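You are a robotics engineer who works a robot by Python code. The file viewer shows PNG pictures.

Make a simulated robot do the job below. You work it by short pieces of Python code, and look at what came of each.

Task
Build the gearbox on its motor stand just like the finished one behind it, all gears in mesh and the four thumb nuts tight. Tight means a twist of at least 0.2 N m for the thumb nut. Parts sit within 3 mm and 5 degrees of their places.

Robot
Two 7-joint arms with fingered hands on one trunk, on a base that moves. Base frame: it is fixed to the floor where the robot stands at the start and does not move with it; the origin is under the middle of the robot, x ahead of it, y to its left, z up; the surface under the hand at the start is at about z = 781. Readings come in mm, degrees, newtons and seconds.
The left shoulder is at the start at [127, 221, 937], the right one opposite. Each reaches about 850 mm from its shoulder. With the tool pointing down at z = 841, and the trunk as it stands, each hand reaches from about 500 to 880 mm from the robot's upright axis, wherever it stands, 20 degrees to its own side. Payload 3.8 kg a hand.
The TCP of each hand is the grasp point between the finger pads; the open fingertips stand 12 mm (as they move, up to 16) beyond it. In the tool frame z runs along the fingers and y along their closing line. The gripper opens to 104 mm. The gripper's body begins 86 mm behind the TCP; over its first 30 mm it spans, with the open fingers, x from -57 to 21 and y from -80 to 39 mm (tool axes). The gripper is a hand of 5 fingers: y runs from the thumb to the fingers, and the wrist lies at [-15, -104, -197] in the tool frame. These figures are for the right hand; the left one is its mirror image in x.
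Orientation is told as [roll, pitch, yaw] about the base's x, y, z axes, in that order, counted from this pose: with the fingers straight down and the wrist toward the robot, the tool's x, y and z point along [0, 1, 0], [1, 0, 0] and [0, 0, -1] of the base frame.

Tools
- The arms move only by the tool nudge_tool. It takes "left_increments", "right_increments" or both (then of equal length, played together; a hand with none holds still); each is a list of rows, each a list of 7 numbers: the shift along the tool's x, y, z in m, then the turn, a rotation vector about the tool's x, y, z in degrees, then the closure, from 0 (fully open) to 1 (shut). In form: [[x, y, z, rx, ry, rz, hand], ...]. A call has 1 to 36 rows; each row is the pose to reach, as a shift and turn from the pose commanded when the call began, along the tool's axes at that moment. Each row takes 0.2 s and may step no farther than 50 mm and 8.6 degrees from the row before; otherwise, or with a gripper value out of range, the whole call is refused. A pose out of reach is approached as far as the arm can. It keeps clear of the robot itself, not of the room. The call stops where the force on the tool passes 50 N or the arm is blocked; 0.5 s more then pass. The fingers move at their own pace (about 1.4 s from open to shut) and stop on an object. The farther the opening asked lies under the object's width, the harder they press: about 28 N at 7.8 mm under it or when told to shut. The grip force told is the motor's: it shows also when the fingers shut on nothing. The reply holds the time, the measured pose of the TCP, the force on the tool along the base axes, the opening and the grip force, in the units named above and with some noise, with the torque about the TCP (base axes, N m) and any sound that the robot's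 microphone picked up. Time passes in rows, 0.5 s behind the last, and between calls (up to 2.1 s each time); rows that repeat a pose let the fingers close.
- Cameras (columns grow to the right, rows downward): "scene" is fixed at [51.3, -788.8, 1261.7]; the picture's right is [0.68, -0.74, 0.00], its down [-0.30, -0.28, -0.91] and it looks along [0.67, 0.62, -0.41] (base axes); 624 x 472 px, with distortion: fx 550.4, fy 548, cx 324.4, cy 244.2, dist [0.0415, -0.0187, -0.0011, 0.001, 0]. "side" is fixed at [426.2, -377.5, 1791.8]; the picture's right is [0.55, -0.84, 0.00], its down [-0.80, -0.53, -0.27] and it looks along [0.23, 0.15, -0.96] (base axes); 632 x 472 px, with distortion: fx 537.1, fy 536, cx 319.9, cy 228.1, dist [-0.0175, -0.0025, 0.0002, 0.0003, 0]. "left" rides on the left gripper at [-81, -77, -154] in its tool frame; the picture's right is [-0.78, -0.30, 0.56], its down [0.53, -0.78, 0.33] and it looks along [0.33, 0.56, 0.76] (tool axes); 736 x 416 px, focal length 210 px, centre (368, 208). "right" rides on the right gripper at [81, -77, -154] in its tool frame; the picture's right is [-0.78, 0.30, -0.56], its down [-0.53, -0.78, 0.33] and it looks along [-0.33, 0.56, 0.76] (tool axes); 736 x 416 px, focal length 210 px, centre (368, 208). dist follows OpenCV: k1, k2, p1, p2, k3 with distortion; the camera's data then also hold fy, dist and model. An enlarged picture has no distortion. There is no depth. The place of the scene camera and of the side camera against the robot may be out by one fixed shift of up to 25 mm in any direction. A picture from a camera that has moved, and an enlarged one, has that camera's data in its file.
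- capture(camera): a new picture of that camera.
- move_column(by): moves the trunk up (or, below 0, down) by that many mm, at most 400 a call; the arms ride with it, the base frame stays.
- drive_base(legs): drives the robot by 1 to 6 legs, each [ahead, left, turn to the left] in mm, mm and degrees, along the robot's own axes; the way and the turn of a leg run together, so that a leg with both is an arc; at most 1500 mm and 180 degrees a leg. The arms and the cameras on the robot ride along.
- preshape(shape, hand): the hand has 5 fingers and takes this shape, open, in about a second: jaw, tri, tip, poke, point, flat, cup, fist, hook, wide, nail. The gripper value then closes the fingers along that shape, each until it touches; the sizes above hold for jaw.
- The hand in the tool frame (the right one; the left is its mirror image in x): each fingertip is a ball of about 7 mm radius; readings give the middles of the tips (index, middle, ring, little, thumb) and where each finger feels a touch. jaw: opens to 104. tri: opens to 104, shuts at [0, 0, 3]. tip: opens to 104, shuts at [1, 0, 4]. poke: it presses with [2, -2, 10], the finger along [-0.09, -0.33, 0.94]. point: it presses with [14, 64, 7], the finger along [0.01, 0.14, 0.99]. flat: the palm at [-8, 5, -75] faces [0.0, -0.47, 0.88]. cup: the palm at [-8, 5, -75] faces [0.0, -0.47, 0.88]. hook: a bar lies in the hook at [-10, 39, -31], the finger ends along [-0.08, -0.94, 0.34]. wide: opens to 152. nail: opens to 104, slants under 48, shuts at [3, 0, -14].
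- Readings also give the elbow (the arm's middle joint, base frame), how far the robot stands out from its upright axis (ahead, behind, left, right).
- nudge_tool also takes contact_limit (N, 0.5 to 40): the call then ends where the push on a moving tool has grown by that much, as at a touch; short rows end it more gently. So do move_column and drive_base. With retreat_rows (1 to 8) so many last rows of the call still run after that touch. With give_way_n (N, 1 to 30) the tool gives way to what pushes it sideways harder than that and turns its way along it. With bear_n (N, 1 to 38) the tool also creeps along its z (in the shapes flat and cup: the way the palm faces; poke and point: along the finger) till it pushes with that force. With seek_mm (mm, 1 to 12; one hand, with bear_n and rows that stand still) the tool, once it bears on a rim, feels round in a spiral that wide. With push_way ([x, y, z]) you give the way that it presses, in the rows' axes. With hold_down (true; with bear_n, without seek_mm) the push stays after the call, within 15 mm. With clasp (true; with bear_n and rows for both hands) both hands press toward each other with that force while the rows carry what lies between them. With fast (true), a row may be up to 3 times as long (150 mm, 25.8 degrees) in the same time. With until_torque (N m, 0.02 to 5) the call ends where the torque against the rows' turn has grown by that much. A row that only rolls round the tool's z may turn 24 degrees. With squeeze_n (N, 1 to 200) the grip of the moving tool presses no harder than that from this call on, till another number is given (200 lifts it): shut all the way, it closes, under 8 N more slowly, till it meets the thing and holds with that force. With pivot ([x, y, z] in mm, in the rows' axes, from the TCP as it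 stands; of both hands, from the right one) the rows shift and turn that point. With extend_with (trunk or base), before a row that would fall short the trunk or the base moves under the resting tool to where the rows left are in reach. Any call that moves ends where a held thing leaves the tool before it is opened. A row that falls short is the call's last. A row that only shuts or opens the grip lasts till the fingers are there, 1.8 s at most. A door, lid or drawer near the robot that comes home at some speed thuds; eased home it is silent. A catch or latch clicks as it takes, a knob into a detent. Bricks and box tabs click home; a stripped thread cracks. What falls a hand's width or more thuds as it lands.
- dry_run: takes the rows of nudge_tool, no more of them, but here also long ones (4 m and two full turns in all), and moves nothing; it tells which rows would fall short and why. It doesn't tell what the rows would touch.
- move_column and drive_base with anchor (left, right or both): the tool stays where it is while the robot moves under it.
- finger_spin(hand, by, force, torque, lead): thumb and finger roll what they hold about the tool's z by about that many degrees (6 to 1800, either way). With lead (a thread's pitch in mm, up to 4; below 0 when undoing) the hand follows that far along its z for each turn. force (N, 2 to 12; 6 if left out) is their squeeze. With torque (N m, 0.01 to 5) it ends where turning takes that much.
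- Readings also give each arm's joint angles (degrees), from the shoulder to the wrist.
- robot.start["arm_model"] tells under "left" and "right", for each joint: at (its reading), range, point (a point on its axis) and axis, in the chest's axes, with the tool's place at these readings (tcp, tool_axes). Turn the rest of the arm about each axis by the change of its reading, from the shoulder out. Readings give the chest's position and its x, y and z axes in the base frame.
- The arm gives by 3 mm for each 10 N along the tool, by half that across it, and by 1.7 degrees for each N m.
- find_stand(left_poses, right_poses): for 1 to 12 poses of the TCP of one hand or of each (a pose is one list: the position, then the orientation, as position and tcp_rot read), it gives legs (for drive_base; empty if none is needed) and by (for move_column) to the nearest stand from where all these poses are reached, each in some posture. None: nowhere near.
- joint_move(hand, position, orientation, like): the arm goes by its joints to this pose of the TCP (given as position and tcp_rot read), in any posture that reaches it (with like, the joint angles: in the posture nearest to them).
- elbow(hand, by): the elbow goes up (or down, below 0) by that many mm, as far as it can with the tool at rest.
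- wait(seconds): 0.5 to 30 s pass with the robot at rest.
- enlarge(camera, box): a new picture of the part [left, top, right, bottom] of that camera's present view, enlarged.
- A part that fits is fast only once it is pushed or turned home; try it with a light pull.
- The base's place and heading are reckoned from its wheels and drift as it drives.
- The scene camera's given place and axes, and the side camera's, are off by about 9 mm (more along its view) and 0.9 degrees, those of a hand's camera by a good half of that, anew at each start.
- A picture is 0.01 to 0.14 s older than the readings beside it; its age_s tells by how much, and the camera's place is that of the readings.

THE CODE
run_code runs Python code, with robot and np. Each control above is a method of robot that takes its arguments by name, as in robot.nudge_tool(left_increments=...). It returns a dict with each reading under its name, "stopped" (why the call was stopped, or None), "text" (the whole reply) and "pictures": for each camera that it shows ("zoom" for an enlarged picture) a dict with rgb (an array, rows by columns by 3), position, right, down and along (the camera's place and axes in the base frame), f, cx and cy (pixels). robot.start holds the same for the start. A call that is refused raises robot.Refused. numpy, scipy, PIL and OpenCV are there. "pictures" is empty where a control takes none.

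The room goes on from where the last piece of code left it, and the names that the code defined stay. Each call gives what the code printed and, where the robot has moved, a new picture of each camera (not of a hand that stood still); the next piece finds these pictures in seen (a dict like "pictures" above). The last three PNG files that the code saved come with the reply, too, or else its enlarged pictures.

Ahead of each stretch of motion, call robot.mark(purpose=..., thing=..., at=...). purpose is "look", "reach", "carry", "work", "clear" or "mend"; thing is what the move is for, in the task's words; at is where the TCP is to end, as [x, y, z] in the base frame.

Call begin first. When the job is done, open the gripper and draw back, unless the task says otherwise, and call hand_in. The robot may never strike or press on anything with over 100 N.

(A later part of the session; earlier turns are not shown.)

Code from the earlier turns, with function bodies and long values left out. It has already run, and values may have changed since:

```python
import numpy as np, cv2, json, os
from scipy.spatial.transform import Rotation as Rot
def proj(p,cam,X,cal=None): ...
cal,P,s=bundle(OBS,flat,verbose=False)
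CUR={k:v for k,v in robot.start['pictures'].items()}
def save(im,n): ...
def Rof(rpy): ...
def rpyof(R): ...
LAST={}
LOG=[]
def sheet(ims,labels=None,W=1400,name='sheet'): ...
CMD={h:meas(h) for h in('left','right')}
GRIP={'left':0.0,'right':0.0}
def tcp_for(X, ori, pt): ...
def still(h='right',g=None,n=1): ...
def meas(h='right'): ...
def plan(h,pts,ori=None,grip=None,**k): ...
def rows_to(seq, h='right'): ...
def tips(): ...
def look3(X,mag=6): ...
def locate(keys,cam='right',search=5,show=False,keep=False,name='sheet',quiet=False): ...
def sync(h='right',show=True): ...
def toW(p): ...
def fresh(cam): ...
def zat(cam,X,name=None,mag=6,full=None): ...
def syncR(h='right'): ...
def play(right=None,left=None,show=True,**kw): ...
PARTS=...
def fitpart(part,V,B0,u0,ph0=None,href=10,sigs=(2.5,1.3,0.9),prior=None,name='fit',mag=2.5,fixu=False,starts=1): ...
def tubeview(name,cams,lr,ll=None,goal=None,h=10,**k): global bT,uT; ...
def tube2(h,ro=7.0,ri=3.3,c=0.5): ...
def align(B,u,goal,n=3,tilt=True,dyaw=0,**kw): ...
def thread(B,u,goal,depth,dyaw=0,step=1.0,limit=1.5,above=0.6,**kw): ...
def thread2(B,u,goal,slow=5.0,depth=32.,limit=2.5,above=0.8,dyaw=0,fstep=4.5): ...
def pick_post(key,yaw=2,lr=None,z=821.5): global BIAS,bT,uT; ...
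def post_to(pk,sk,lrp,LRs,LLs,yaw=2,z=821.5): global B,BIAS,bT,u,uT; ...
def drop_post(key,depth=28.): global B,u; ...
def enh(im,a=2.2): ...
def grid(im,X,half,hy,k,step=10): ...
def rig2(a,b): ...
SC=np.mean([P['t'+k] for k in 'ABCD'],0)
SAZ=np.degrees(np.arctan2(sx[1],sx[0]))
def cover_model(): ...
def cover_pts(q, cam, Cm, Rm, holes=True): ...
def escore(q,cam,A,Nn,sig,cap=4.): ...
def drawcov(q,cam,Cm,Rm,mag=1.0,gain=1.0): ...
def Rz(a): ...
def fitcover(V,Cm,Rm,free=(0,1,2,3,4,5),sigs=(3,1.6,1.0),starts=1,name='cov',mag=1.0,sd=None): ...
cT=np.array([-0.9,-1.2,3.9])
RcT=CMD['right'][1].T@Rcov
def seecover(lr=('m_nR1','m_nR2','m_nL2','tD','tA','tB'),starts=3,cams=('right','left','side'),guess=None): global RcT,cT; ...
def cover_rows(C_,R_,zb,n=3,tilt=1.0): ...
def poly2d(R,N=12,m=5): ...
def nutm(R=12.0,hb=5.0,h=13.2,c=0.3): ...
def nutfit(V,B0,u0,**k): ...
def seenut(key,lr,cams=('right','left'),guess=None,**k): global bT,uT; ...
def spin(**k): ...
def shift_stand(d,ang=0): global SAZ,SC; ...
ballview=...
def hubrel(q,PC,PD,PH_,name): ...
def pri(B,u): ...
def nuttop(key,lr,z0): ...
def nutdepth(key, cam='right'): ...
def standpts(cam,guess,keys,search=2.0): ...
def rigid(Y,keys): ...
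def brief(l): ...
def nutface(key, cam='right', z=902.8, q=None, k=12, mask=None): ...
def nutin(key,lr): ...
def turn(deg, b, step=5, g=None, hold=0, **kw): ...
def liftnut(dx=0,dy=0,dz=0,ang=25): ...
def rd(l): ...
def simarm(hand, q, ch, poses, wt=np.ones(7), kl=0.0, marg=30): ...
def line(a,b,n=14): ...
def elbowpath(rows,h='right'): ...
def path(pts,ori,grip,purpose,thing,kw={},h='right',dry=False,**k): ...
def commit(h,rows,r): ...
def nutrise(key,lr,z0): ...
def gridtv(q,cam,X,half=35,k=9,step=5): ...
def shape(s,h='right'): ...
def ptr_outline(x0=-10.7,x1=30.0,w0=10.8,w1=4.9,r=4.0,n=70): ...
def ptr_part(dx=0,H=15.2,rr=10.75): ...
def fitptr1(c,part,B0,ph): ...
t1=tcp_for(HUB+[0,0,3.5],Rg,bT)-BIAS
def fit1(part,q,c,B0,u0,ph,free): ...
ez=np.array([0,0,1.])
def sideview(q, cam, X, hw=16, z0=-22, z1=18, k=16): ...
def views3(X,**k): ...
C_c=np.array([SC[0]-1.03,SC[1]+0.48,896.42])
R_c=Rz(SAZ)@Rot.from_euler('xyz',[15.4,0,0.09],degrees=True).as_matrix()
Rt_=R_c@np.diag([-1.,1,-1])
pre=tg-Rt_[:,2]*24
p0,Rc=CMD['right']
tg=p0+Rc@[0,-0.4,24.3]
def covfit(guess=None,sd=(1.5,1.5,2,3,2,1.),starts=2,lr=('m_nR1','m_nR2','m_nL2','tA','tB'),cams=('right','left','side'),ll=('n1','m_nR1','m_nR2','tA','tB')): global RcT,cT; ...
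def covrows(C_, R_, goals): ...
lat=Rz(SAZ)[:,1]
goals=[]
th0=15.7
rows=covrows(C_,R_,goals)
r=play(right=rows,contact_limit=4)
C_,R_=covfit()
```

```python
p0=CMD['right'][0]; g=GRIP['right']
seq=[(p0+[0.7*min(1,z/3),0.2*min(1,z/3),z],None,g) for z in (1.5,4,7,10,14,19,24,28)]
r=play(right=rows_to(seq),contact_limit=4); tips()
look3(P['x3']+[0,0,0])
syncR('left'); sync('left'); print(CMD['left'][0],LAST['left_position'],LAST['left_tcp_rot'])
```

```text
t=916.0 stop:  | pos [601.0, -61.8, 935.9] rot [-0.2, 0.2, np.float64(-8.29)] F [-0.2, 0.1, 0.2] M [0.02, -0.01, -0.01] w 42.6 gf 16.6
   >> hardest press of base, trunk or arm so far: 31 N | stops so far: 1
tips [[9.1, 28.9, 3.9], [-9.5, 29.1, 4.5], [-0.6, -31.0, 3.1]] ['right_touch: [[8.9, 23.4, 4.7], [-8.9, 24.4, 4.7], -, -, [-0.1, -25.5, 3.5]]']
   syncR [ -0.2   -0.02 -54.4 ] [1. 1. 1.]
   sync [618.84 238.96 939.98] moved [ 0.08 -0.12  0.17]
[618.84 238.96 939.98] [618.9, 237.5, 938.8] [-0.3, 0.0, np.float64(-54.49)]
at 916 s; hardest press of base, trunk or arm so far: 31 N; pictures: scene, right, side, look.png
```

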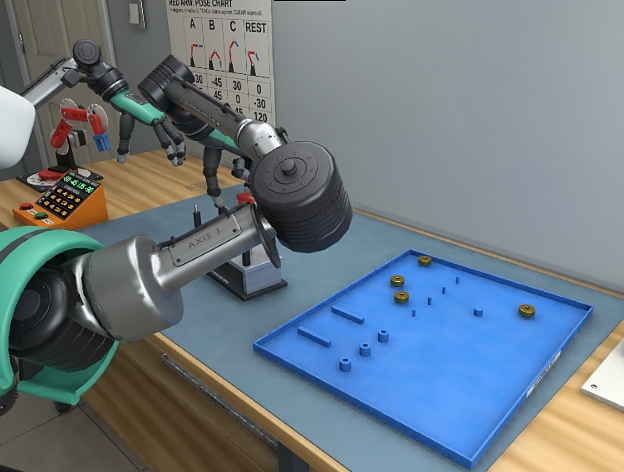

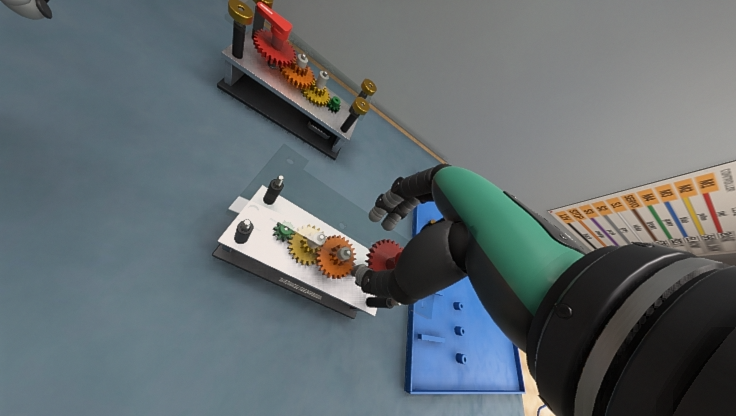

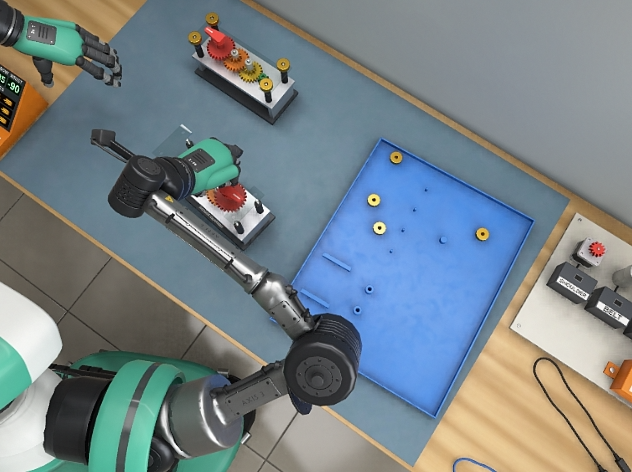

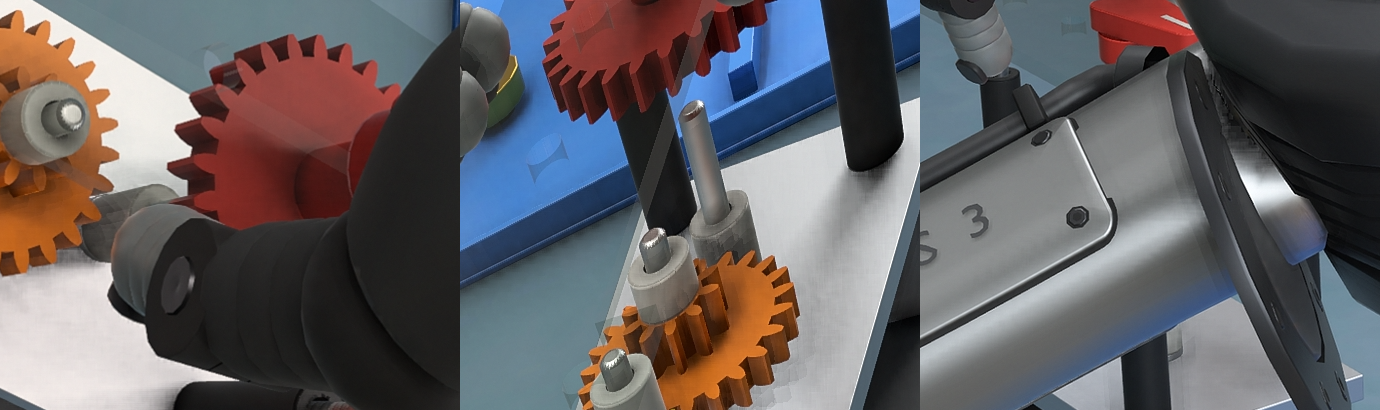

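```python
p0=CMD['right'][0]; HOLD0=(p0.copy(),CMD['right'][1].copy())
RL=Rof([0,0,-54.4]); IB=np.array([-8.8,21.0,3.8])
tl=tcp_for(P['x3']+[0,0,7],RL,IB)
n=13
rr=plan('right',[[p0[0]+10,p0[1]-60,942],[650,-280,942],[668,-335,875]],None,None,n=n,blend=40,v=44,acc=10)
pl=CMD['left'][0]; rl=plan('left',[[pl[0]-5,pl[1]-120,945],[tl[0],tl[1],935]],RL,None,n=n-2,blend=40,v=44,acc=10); rl=[[0,0,0,0,0,0,GRIP['left']]]*2+rl
print(max(np.linalg.norm(np.diff(np.array([[0]*7]+x)[:,:3],axis=0),axis=1).max() for x in(rr,rl)))
print(robot.dry_run(right_increments=rr,left_increments=rl)['text']); elbowpath(rr); elbowpath(rl,'left'); print(tl)
```

```text
0.04720779956913356
every row is in reach
left fingertips at the last pose, as now bent (base frame): [[620.0, -121.0, 932.0], [634.0, -112.0, 931.0], [649.0, -103.0, 935.0], [659.0, -92.0, 954.0], [556.0, -23.0, 933.0]]
right fingertips at the last pose, as now bent (base frame): [[700.0, -328.0, 871.0], [698.0, -346.0, 871.0], [663.0, -357.0, 941.0], [660.0, -369.0, 946.0], [639.0, -329.0, 872.0]]
elbow: nearest the table [ 336. -494.  899.] gap 123 | end [ 336. -494.  899.] q [-18.  77.  75. 116.  68. -95.  40.] margin 11
elbow: nearest the table [310. 294. 972.] gap 201 | end [328. 226. 986.] q [123. -10. -62.  63.  89. -80.  -4.] margin 13
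[590.47 -72.54 900.8 ]
at 916 s; hardest press of base, trunk or arm so far: 31 N; pictures: scene, side
```

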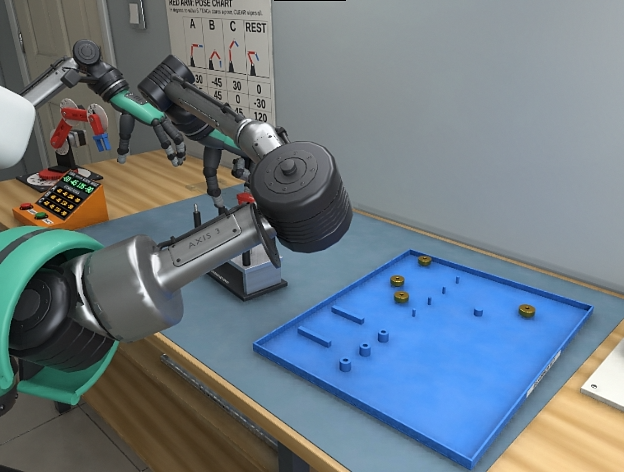

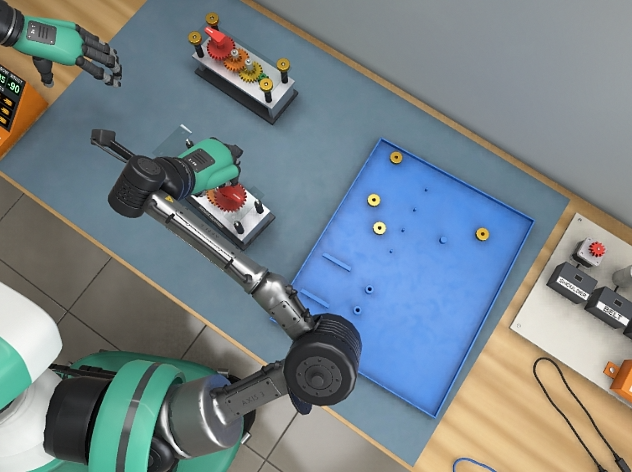

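```python
robot.mark(purpose='mend',thing='axle',at=[float(tl[0]),float(tl[1]),935.])
r=play(right=rr,left=rl); tips(); print(r['left_position'],r['left_tcp_rot'],r['right_elbow'],r['left_elbow'])
r=shape('tri','left'); print(r['left_fingertips'])
for c in('left','scene','side','right'): fresh(c)
print({k:np.round(proj(CUR['left'],'left',P[k])) for k in('tA','tB','tC','tD','x1','x2','x3','m_nR1','m_nR2','n1','n2','n3')})
```

```text
t=919.1 stop:  | pos [670.6, -335.4, 874.9] rot [-0.2, 0.2, np.float64(-8.29)] F [0.2, 0.0, -0.5] M [-0.01, 0.01, -0.01] w 42.6 gf 16.0
   >> hardest press of base, trunk or arm so far: 31 N | stops so far: 1
tips [[9.1, 28.9, 3.9], [-9.5, 29.1, 4.5], [0.7, -31.1, 3.4]] ['right_touch: [[9.0, 23.4, 3.9], [-7.8, 24.4, 4.1], -, -, [1.6, -26.2, 2.8]]']
[592.2, -73.5, 935.0] [-0.3, 0.0, np.float64(-54.49)] [336.3, -494.9, 899.0] [315.3, 235.4, 1023.8]
t=920.0 stop:  | pos [592.0, -73.5, 934.9] rot [-0.3, 0.0, np.float64(-54.49)] F [-0.8, 0.6, -0.5] M [0.0, 0.0, 0.0] w 101.8 gf 0.0
   sync [590.36 -72.71 935.31] moved [-0.1  -0.17  0.31]
[[-9.6, 57.7, 3.0], [9.4, 59.1, 3.7], [25.7, -7.4, -52.5], [37.0, -9.1, -56.8], [0.5, -58.6, 2.5]]
{'tA': array([323., 350.]), 'tB': array([361., 384.]), 'tC': array([375., 195.]), 'tD': array([416., 201.]), 'x1': array([369., 297.]), 'x2': array([379., 265.]), 'x3': array([389., 232.]), 'm_nR1': array([256., 266.]), 'm_nR2': array([241., 260.]), 'n1': array([324., 155.]), 'n2': array([357., 145.]), 'n3': array([377., 126.])}
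at 920 s; hardest press of base, trunk or arm so far: 31 N; pictures: scene, right, left, side
```

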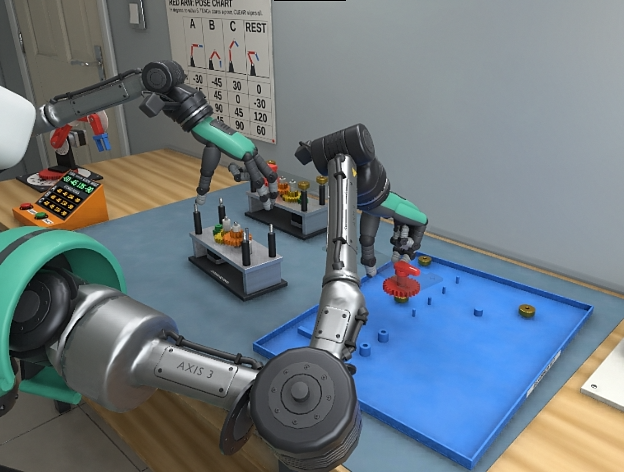

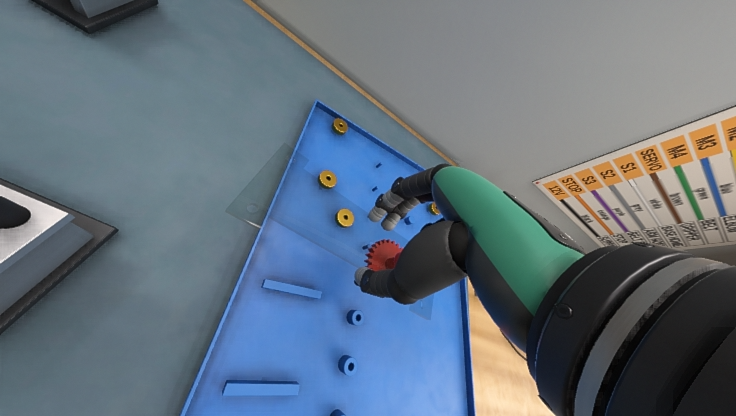

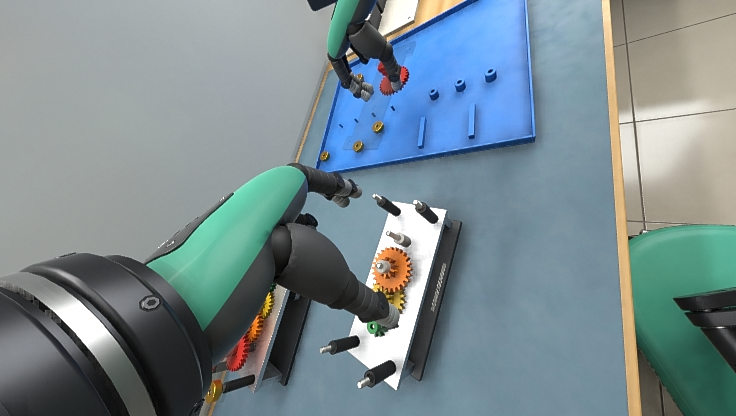

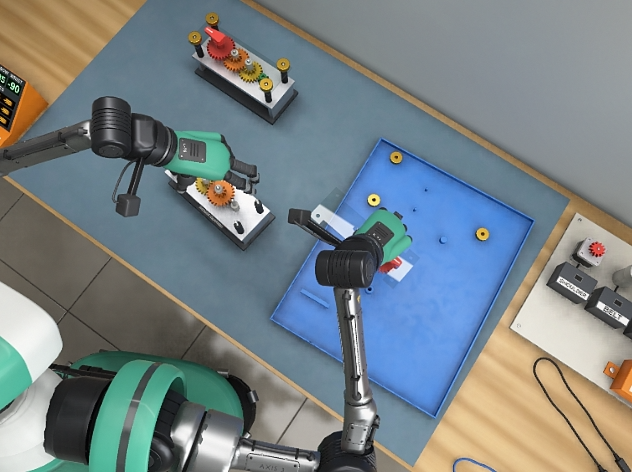

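```python
locate(['tA','tB','tC','tD','n1'],cam='left',search=4,show=True)
Y,ims=standpts('left',P,['tA','tB','tC','tD','x2','x3'],2.5); print({k:np.round(Y[k]-P[k],2)[:2] for k in Y}); sheet(ims,name='s2')
X3=Y['x3'].copy()
tl=tcp_for(X3+[0,0,7+6],RL,IB)-[1.2,-0.4,0]
r=path([tl],RL,0.735,'mend','axle',h='left',v=12,acc=5,gspan=(0,0.8),n=6)
print(r['left_position'],r['left_fingertips'],r['left_gripper_width'])
for c in('left','scene','side'): fresh(c)
locate(['tB','tC','tD','n1','tA'],cam='left',search=3)
F=np.array(r['left_position'])+Rof(r['left_tcp_rot'])@np.array(r['left_fingertips'][0]); print(F,F-X3)
ballview(F,('left','scene','side'))
```

```text
left corr [-0.65 -1.12 -0.27 -0.07  0.08  0.1 ] n 5 dropped [] rms 0.46
{'tA': array([ 0.15, -0.02]), 'tB': array([-0.03,  0.01]), 'tC': array([0.02, 0.11]), 'tD': array([-0.04,  0.03]), 'x2': array([-0.35,  0.14]), 'x3': array([1.27, 0.66])}
elbow: nearest the table [ 317.  246. 1012.] gap 237 | end [ 317.  246. 1012.] q [130.  -5. -78.  67. 103. -68.  -4.] margin 16
t=922.6 stop:  | pos [589.8, -72.7, 906.8] rot [-0.1, 0.0, np.float64(-54.59)] F [-0.4, 0.1, -0.9] M [0.02, 0.0, 0.01] w 26.3 gf 0.1
   >> hardest press of base, trunk or arm so far: 31 N | stops so far: 1
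elbow [305.4, 246.1, 1041.7]
[589.8, -72.7, 906.8] [[-8.1, 19.6, 3.7], [9.1, 20.5, 3.8], [24.5, -7.3, -55.5], [36.9, -8.6, -62.2], [-0.3, -22.2, 2.7]] 26.3
left corr [ 0.17 -1.73 -0.78 -0.07  0.05  0.02] n 5 dropped [] rms 0.41
[594.55 -93.37 903.11] [-2.26  0.7  13.11]
at 923 s; hardest press of base, trunk or arm so far: 31 N; pictures: scene, left, side, sheet.png, s2.png, t1.png
```

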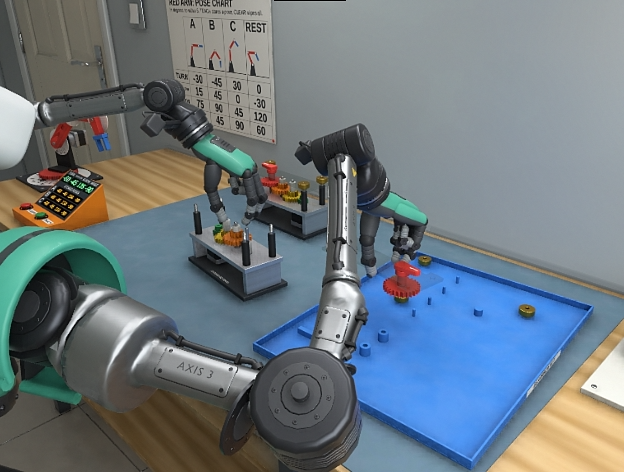

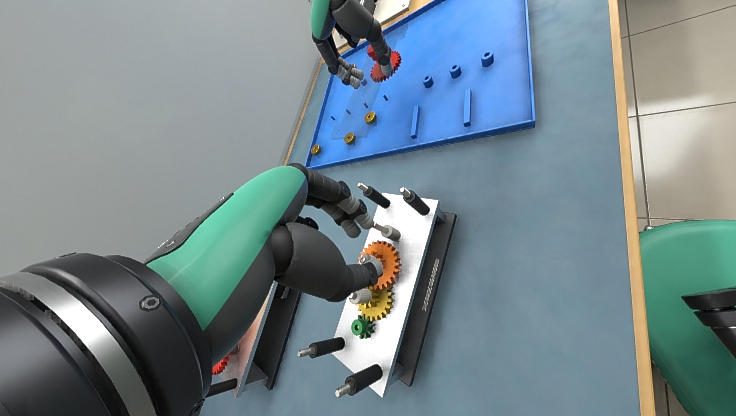

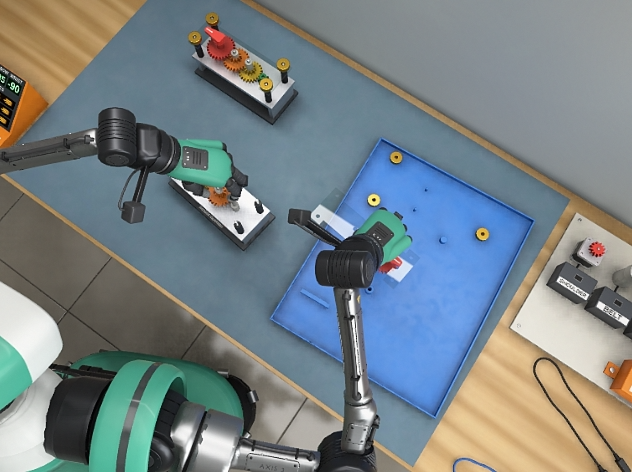

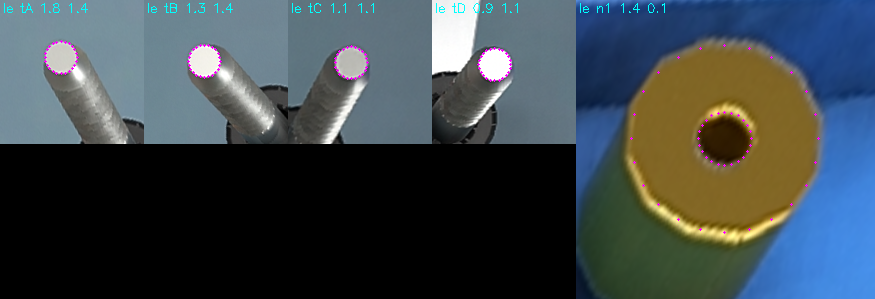

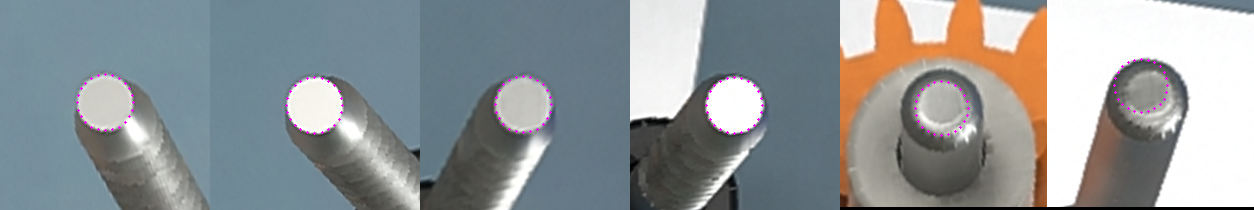

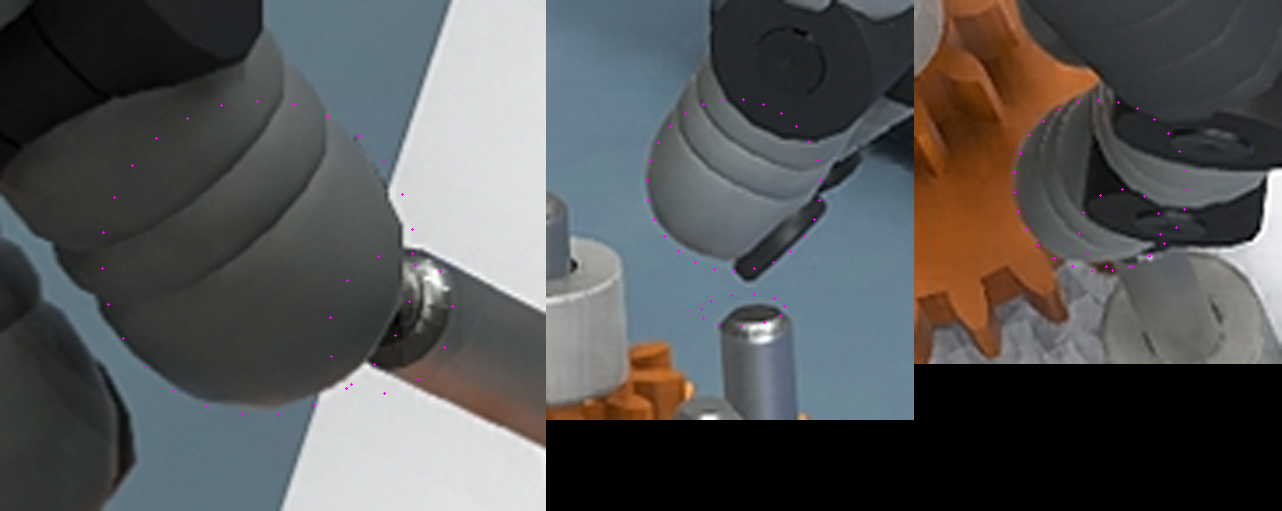

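```python
p0=CMD['left'][0]; g=GRIP['left']; robot.mark(purpose='mend',thing='axle',at=(p0-[0,0,8]).tolist())
seq=[(p0+[0.2,0,-z],None,g) for z in (2,3.8,5,6,7,8,8.8,9.6,10.3)]
r=play(left=rows_to(seq,'left'),contact_limit=7); print(r['left_fingertips'][0],[l for l in LOG[-1].split('\n') if 'left_touch' in l],p0-CMD['left'][0])
for c in('left','scene','side'): fresh(c)
F=np.array(r['left_position'])+Rof(r['left_tcp_rot'])@np.array(r['left_fingertips'][0]); ballview(F,('left','scene','side'))
```

```text
t=925.0 stop: stopped in row 9 (left hand): the force on the tool changed by as much | pos [588.7, -72.1, 901.5] rot [-0.1, -0.2, np.float64(-54.49)] F [0.0, 0.7, 2.7] M [-0.05, 0.0, 0.0] w 26.3 gf 0.1
   syncR [ -0.01  -0.02 -54.4 ] [1. 1. 1.]
   sync [591.34 -71.47 900.59] moved [ 0.6   0.01 -0.91]
   >> heard: snap | hardest press of base, trunk or arm so far: 31 N | stops so far: 1
[-9.3, 20.3, 3.8] ['left_touch: [[-8.4, 22.1, 11.9], -, -, -, -]'] [-0.8  -0.01  6.21]
at 925 s; hardest press of base, trunk or arm so far: 31 N; pictures: scene, left, side, t1.png
```

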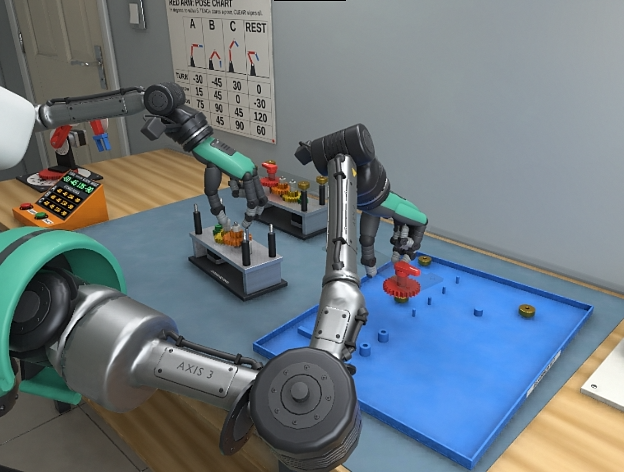

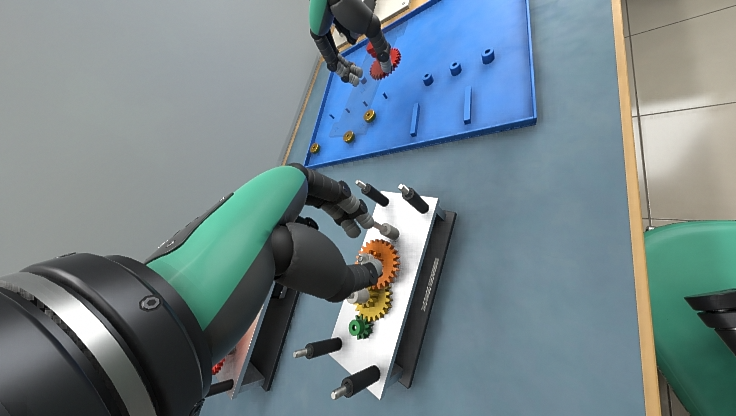

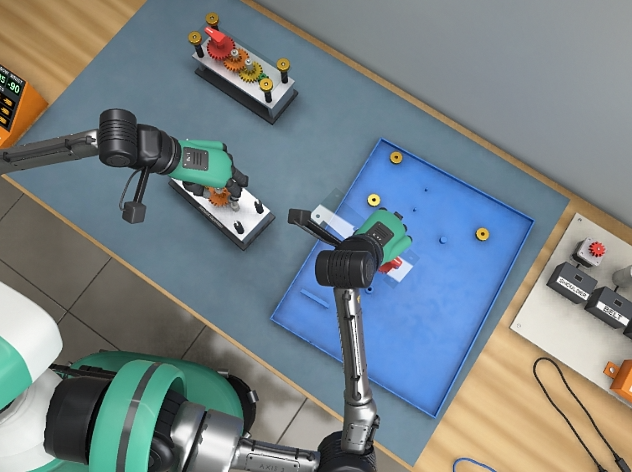

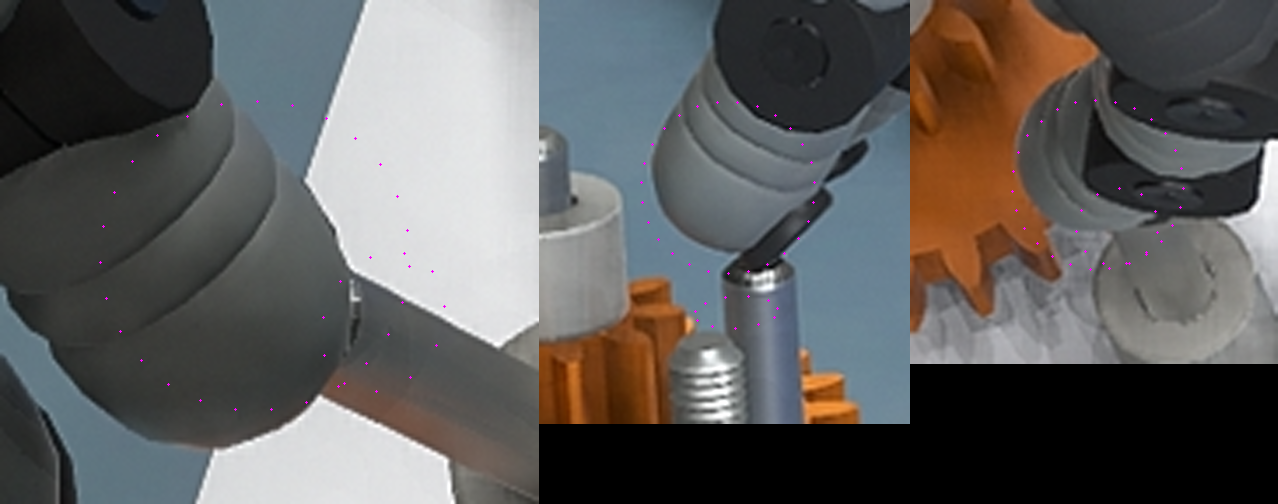

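```python
H3=p0+[0.2,0,0]; g=GRIP['left']
def pressleft(Hh):
    pc=CMD['left'][0]; robot.mark(purpose='mend',thing='axle',at=(Hh-[0,0,8]).tolist())
    rows=plan('left',[[pc[0],pc[1],Hh[2]+3],Hh+[0,0,3],Hh-[0,0,2]],None,None,blend=4,v=14,acc=5); r=play(left=rows)
    r=play(left=rows_to([(Hh-[0,0,z],None,g) for z in (3.8,5,6,7,8,8.8,9.6,10.3)],'left'),contact_limit=7)
    print(r['left_fingertips'][0],[l for l in LOG[-1].split('\n') if 'left_touch' in l],Hh-CMD['left'][0])
    for c in('left','scene','side'): fresh(c)
    F=np.array(r['left_position'])+Rof(r['left_tcp_rot'])@np.array(r['left_fingertips'][0]); ballview(F,('left','scene')); return r
r=pressleft(H3+(P['x2']-P['x3'])*[1,1,0])
```

```text
t=927.1 stop:  | pos [593.5, -33.8, 904.6] rot [-0.1, 0.0, np.float64(-54.49)] F [0.0, 0.2, -1.1] M [0.03, 0.02, 0.02] w 26.8 gf 0.1
   >> hardest press of base, trunk or arm so far: 31 N | stops so far: 1
t=929.3 stop: stopped in row 8 (left hand): the force on the tool changed by as much | pos [595.1, -35.7, 901.2] rot [-0.3, -0.5, np.float64(-54.29)] F [1.0, 0.2, 2.5] M [-0.05, 0.0, 0.0] w 26.8 gf 0.1
   syncR [  0.     0.   -54.47] [1. 1. 1.]
   sync [595.68 -35.44 900.37] moved [-0.2   0.16 -0.83]
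   >> hardest press of base, trunk or arm so far: 31 N | stops so far: 1
[-9.0, 20.2, 4.4] ['left_touch: [[-8.6, 21.4, 11.9], -, -, -, -]'] [ 0.2  -0.16  6.43]
at 929 s; hardest press of base, trunk or arm so far: 31 N; pictures: scene, left, side, t1.png
```

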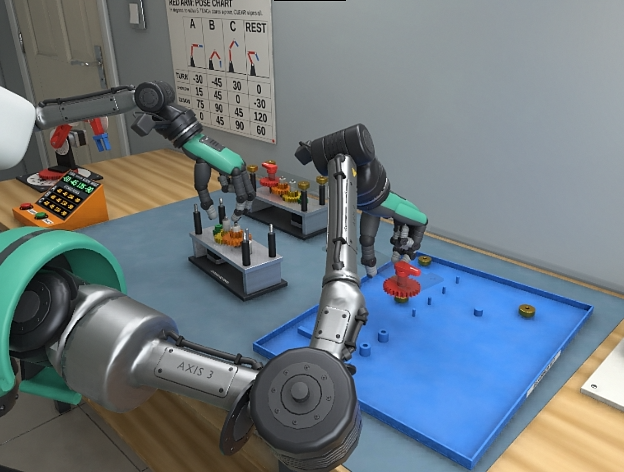

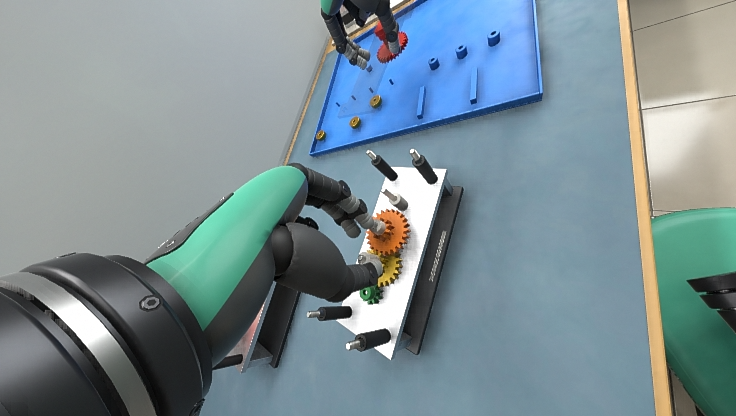

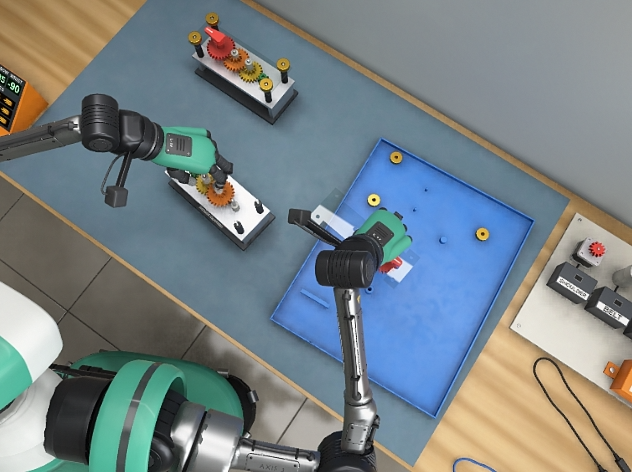

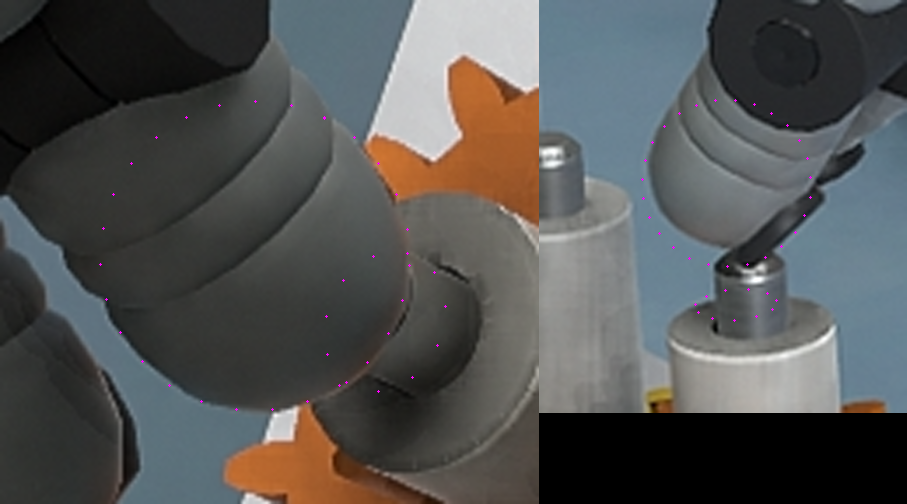

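```python
r=pressleft(H3+(P['x1']-P['x3'])*[1,1,0])
```

```text
t=931.2 stop:  | pos [601.1, -2.2, 903.3] rot [0.2, 0.1, np.float64(-54.39)] F [0.5, 0.0, -0.9] M [0.01, -0.01, -0.03] w 26.9 gf 0.0
   >> hardest press of base, trunk or arm so far: 31 N | stops so far: 1
t=933.3 stop: stopped in row 8 (left hand): the force on the tool changed by as much | pos [600.4, -3.0, 900.9] rot [0.1, -0.3, np.float64(-54.29)] F [0.0, 0.1, 0.8] M [-0.03, 0.02, 0.02] w 26.9 gf 0.0
   syncR [ -0.11  -0.13 -54.43] [1. 1. 1.]
   sync [601.04  -2.18 900.39] moved [ 0.17 -0.34 -0.51]
   >> hardest press of base, trunk or arm so far: 31 N | stops so far: 1
[-8.9, 20.8, 3.7] ['left_touch: [[-9.1, 21.7, 12.1], -, -, -, -]'] [-0.17  0.34  6.41]
at 933 s; hardest press of base, trunk or arm so far: 31 N; pictures: scene, left, side, t1.png
```

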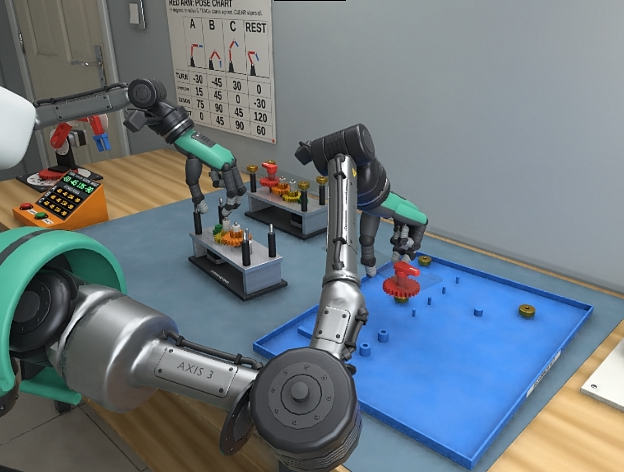

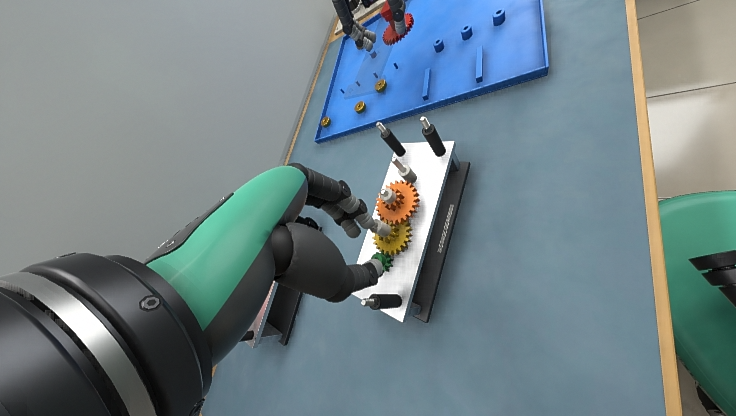

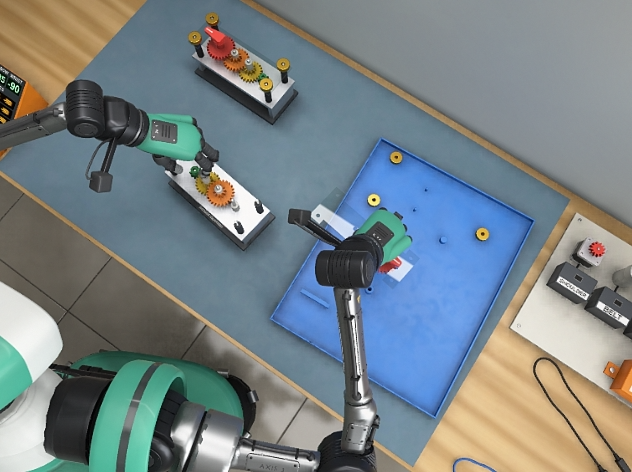

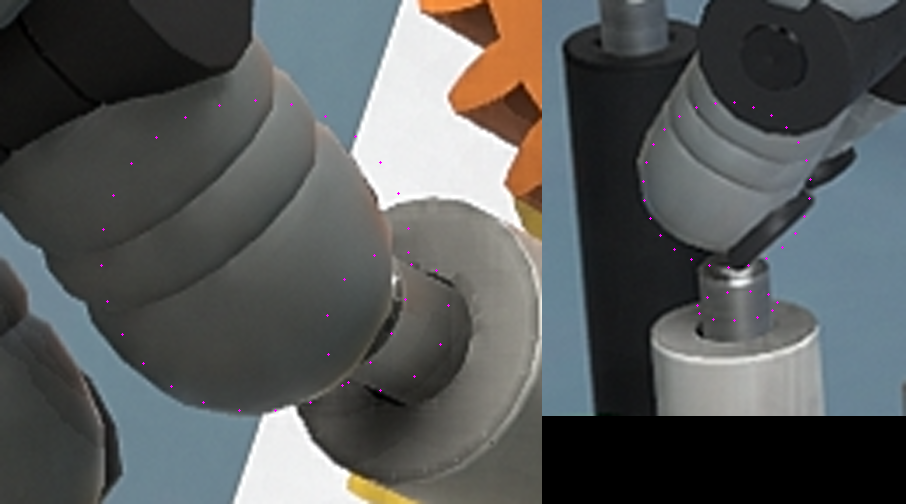

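```python
def pixL(pos,R,X):
    C=pos+R@np.array([-81,-77,-154.]); d=R.T@(X-C); rgt,dn,al=np.array([-0.78,-0.30,0.56]),np.array([0.53,-0.78,0.33]),np.array([0.33,0.56,0.76])
    return np.round([368+210*(d@rgt)/(d@al),208+210*(d@dn)/(d@al)])
for pos,yaw,pit in(([619,240,940],-54.4,0),([619,240,990],-54.4,0),([630,230,975],-62,0),([640,230,960],-66,0),([650,235,950],-70,0),([660,235,950],-75,0)):
    R=Rof([0,pit,yaw]); print(pos,yaw,'cam',np.round(pos+R@np.array([-81,-77,-154.])),[pixL(np.array(pos,float),R,X).tolist() for X in(P['tA'],P['tB'],P['tC']+[0,0,25],P['tD']+[0,0,25],P['n1'],P['m_nR1'])])
```

```text
[619, 240, 940] -54.4 cam [ 508.  255. 1094.] [[403.0, 98.0], [441.0, 91.0], [431.0, -17.0], [471.0, -38.0], [365.0, 56.0], [326.0, 101.0]]
[619, 240, 990] -54.4 cam [ 508.  255. 1144.] [[417.0, 122.0], [452.0, 118.0], [442.0, 19.0], [478.0, 5.0], [374.0, 71.0], [343.0, 118.0]]
[630, 230, 975] -62 cam [ 522.  260. 1129.] [[403.0, 125.0], [437.0, 117.0], [415.0, 27.0], [448.0, 10.0], [353.0, 85.0], [326.0, 131.0]]
[640, 230, 960] -66 cam [ 535.  267. 1114.] [[396.0, 120.0], [431.0, 109.0], [402.0, 23.0], [434.0, 3.0], [343.0, 89.0], [317.0, 132.0]]
[650, 235, 950] -70 cam [ 548.  280. 1104.] [[390.0, 113.0], [426.0, 100.0], [390.0, 20.0], [421.0, -0.0], [334.0, 93.0], [310.0, 133.0]]
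[660, 235, 950] -75 cam [ 562.  288. 1104.] [[386.0, 115.0], [420.0, 99.0], [378.0, 29.0], [407.0, 8.0], [325.0, 104.0], [306.0, 141.0]]
at 933 s; hardest press of base, trunk or arm so far: 31 N; pictures: none, as the robot has not moved
```

```python
locate(['tB','tC','tD','n1'],cam='left',search=3)
Y,ims=standpts('left',P,['tB','tC','tD','x2','x3'],1.5); print({k:np.round(Y[k]-P[k],2)[:2] for k in Y})
fresh('scene'); save(np.hstack([sideview(zat(c,P['x3']),c,P['x3'].copy(),hw=10,z0=-30,z1=5,k=20) for c in('left','scene')]),'tv'); sheet(ims,name='s2')
PARK=np.array([630,235,985.]); RPK=Rof([0,0,-62]); pl=CMD['left'][0]; p0=CMD['right'][0]; n=15
rl=plan('left',[[pl[0],pl[1],945],[615,120,975],PARK],RPK,0.3,n=n-3,blend=30,v=44,acc=9,gspan=(.3,1),ospan=(.2,1)); rl+=[rl[-1]]*3
t1=HOLD0[0]-[0,0,14.5]
rr=plan('right',[[660,-320,944],[611,-125,944],[t1[0],t1[1],944],t1],None,None,n=n,blend=30,v=44,acc=9)
print([np.linalg.norm(np.diff(np.array([[0]*7]+x)[:,:3],axis=0),axis=1).max() for x in(rr,rl)])
print(robot.dry_run(right_increments=rr,left_increments=rl)['text'][:60]); elbowpath(rr); elbowpath(rl,'left')
for a,b in zip(rr,rl): print(np.round(p0+CMD['right'][1]@np.array(a[:3])*1000),np.round(pl+CMD['left'][1]@np.array(b[:3])*1000))
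```

```text
left corr [ 0.32 -0.61 -0.34  0.07  0.02  0.11] n 4 dropped [] rms 0.46
{'tB': array([-0.01,  0.03]), 'tC': array([0.05, 0.11]), 'tD': array([ 0.03, -0.03]), 'x2': array([-0.16,  0.4 ]), 'x3': array([-0.07,  0.72])}
Traceback (most recent call last):
  File "code283", line 4, in <module>
    fresh('scene'); save(np.hstack([sideview(zat(c,P['x3']),c,P['x3'].copy(),hw=10,z0=-30,z1=5,k=20) for c in('left','scene')]),'tv'); sheet(ims,name='s2')
                                    ~~~~~~~~^^^^^^^^^^^^^^^^^^^^^^^^^^^^^^^^^^^^^^^^^^^^^^^^^^^^^^^^
  File "code259", line 9, in sideview
    for s in(-11,-7.5,7.5,11): im[::6,int((s+hw)*k)]=(0,255,255)
                               ~~^^^^^^^^^^^^^^^^^^^
IndexError: index 420 is out of bounds for axis 1 with size 400
at 933 s; hardest press of base, trunk or arm so far: 31 N; pictures: 3993_zoom.png, 3994_zoom.png, 3996_zoom.png
```

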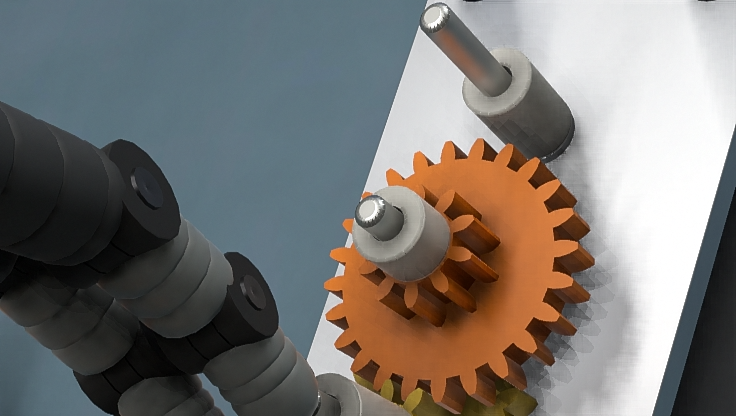

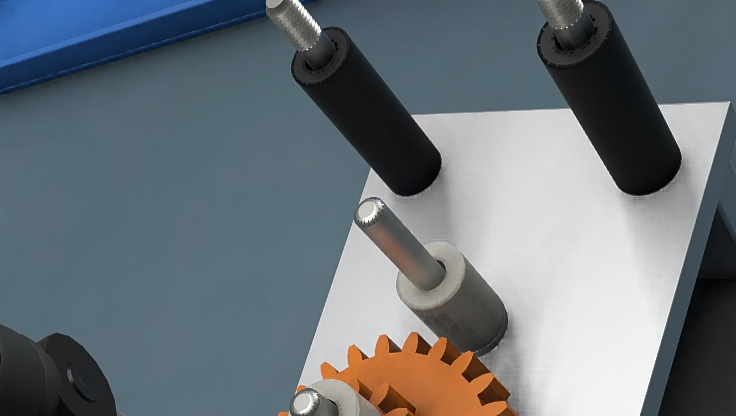

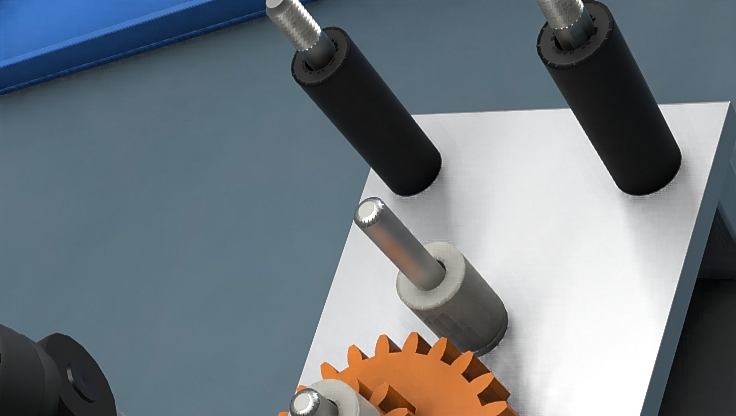

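```python
P['x3'][:2]+=[-0.1,0.55]; P['x2'][:2]+=[-0.15,0.25]; P['x1'][:2]+=[-0.2,0.0]; P['rt'][:2]=P['x3'][:2]
print(PARTS['ora']['N'],PARTS['red']['N'])
fresh('side'); V=[(zat('left',P['x2']-[0,0,25],mag=4.5),'left')]
Bo,uo,pho=fitpart(PARTS['ora'],V,np.array([*P['x2'][:2],854.9]),ez,None,href=10,mag=2.5,fixu=True,starts=2); print(Bo-[*P['x2'][:2],0],pho)
PARK=np.array([630,235,985.]); RPK=Rof([0,0,-62]); pl=CMD['left'][0]; p0=CMD['right'][0]; n=15
rl=plan('left',[[pl[0],pl[1],945],[615,120,975],PARK],RPK,0.3,n=n-3,blend=30,v=44,acc=9,gspan=(.3,1),ospan=(.2,1)); rl+=[rl[-1]]*3
t1=HOLD0[0]-[0,0,14.5]
rr=plan('right',[[660,-320,944],[611,-125,944],[t1[0],t1[1],944],t1],None,None,n=n,blend=30,v=44,acc=9)
print([np.linalg.norm(np.diff(np.array([[0]*7]+x)[:,:3],axis=0),axis=1).max() for x in(rr,rl)])
print(robot.dry_run(right_increments=rr,left_increments=rl)['text'][:60]); elbowpath(rr); elbowpath(rl,'left')
for a,b in zip(rr,rl): print(np.round(p0+CMD['right'][1]@np.array(a[:3])*1000),np.round(pl+CMD['left'][1]@np.array(b[:3])*1000))
```

```text
[24, 10] [26]
scores [np.float64(1238.4), np.float64(1238.2)]
[  0.55  -0.45 854.16] [np.float64(8.832527425344416), np.float64(25.37020360970477)]
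[np.float64(0.034118481345974866), np.float64(0.039405797403288326)]
every row is in reach
left fingertips at the last pose, as n
elbow: nearest the table [ 337. -495.  902.] gap 126 | end [ 452. -377. 1047.] q [ -22.  122.   77.  120.   84. -101.   88.] margin 10
elbow: nearest the table [ 297.  290. 1026.] gap 256 | end [ 299.  261. 1049.] q [138.  -1. -79.  15. 121. -98. -60.] margin 13
[ 668. -334.  878.] [601.  -2. 904.]
[ 666. -332.  889.] [601.  -2. 917.]
[ 664. -328.  905.] [601.   1. 936.]
[ 661. -321.  929.] [604.  24. 951.]
[ 654. -296.  944.] [608.  59. 960.]
[ 646. -263.  944.] [612.  97. 969.]
[ 637. -230.  944.] [617. 135. 976.]
[ 629. -197.  944.] [622. 171. 979.]
[ 621. -164.  944.] [625. 199. 982.]
[ 613. -131.  944.] [628. 219. 984.]
[ 607. -100.  944.] [629. 231. 985.]
[603. -76. 943.] [630. 235. 985.]
[600. -61. 936.] [630. 235. 985.]
[600. -60. 925.] [630. 235. 985.]
[600. -60. 922.] [630. 235. 985.]
at 933 s; hardest press of base, trunk or arm so far: 31 N; pictures: scene, side, fit.png
```

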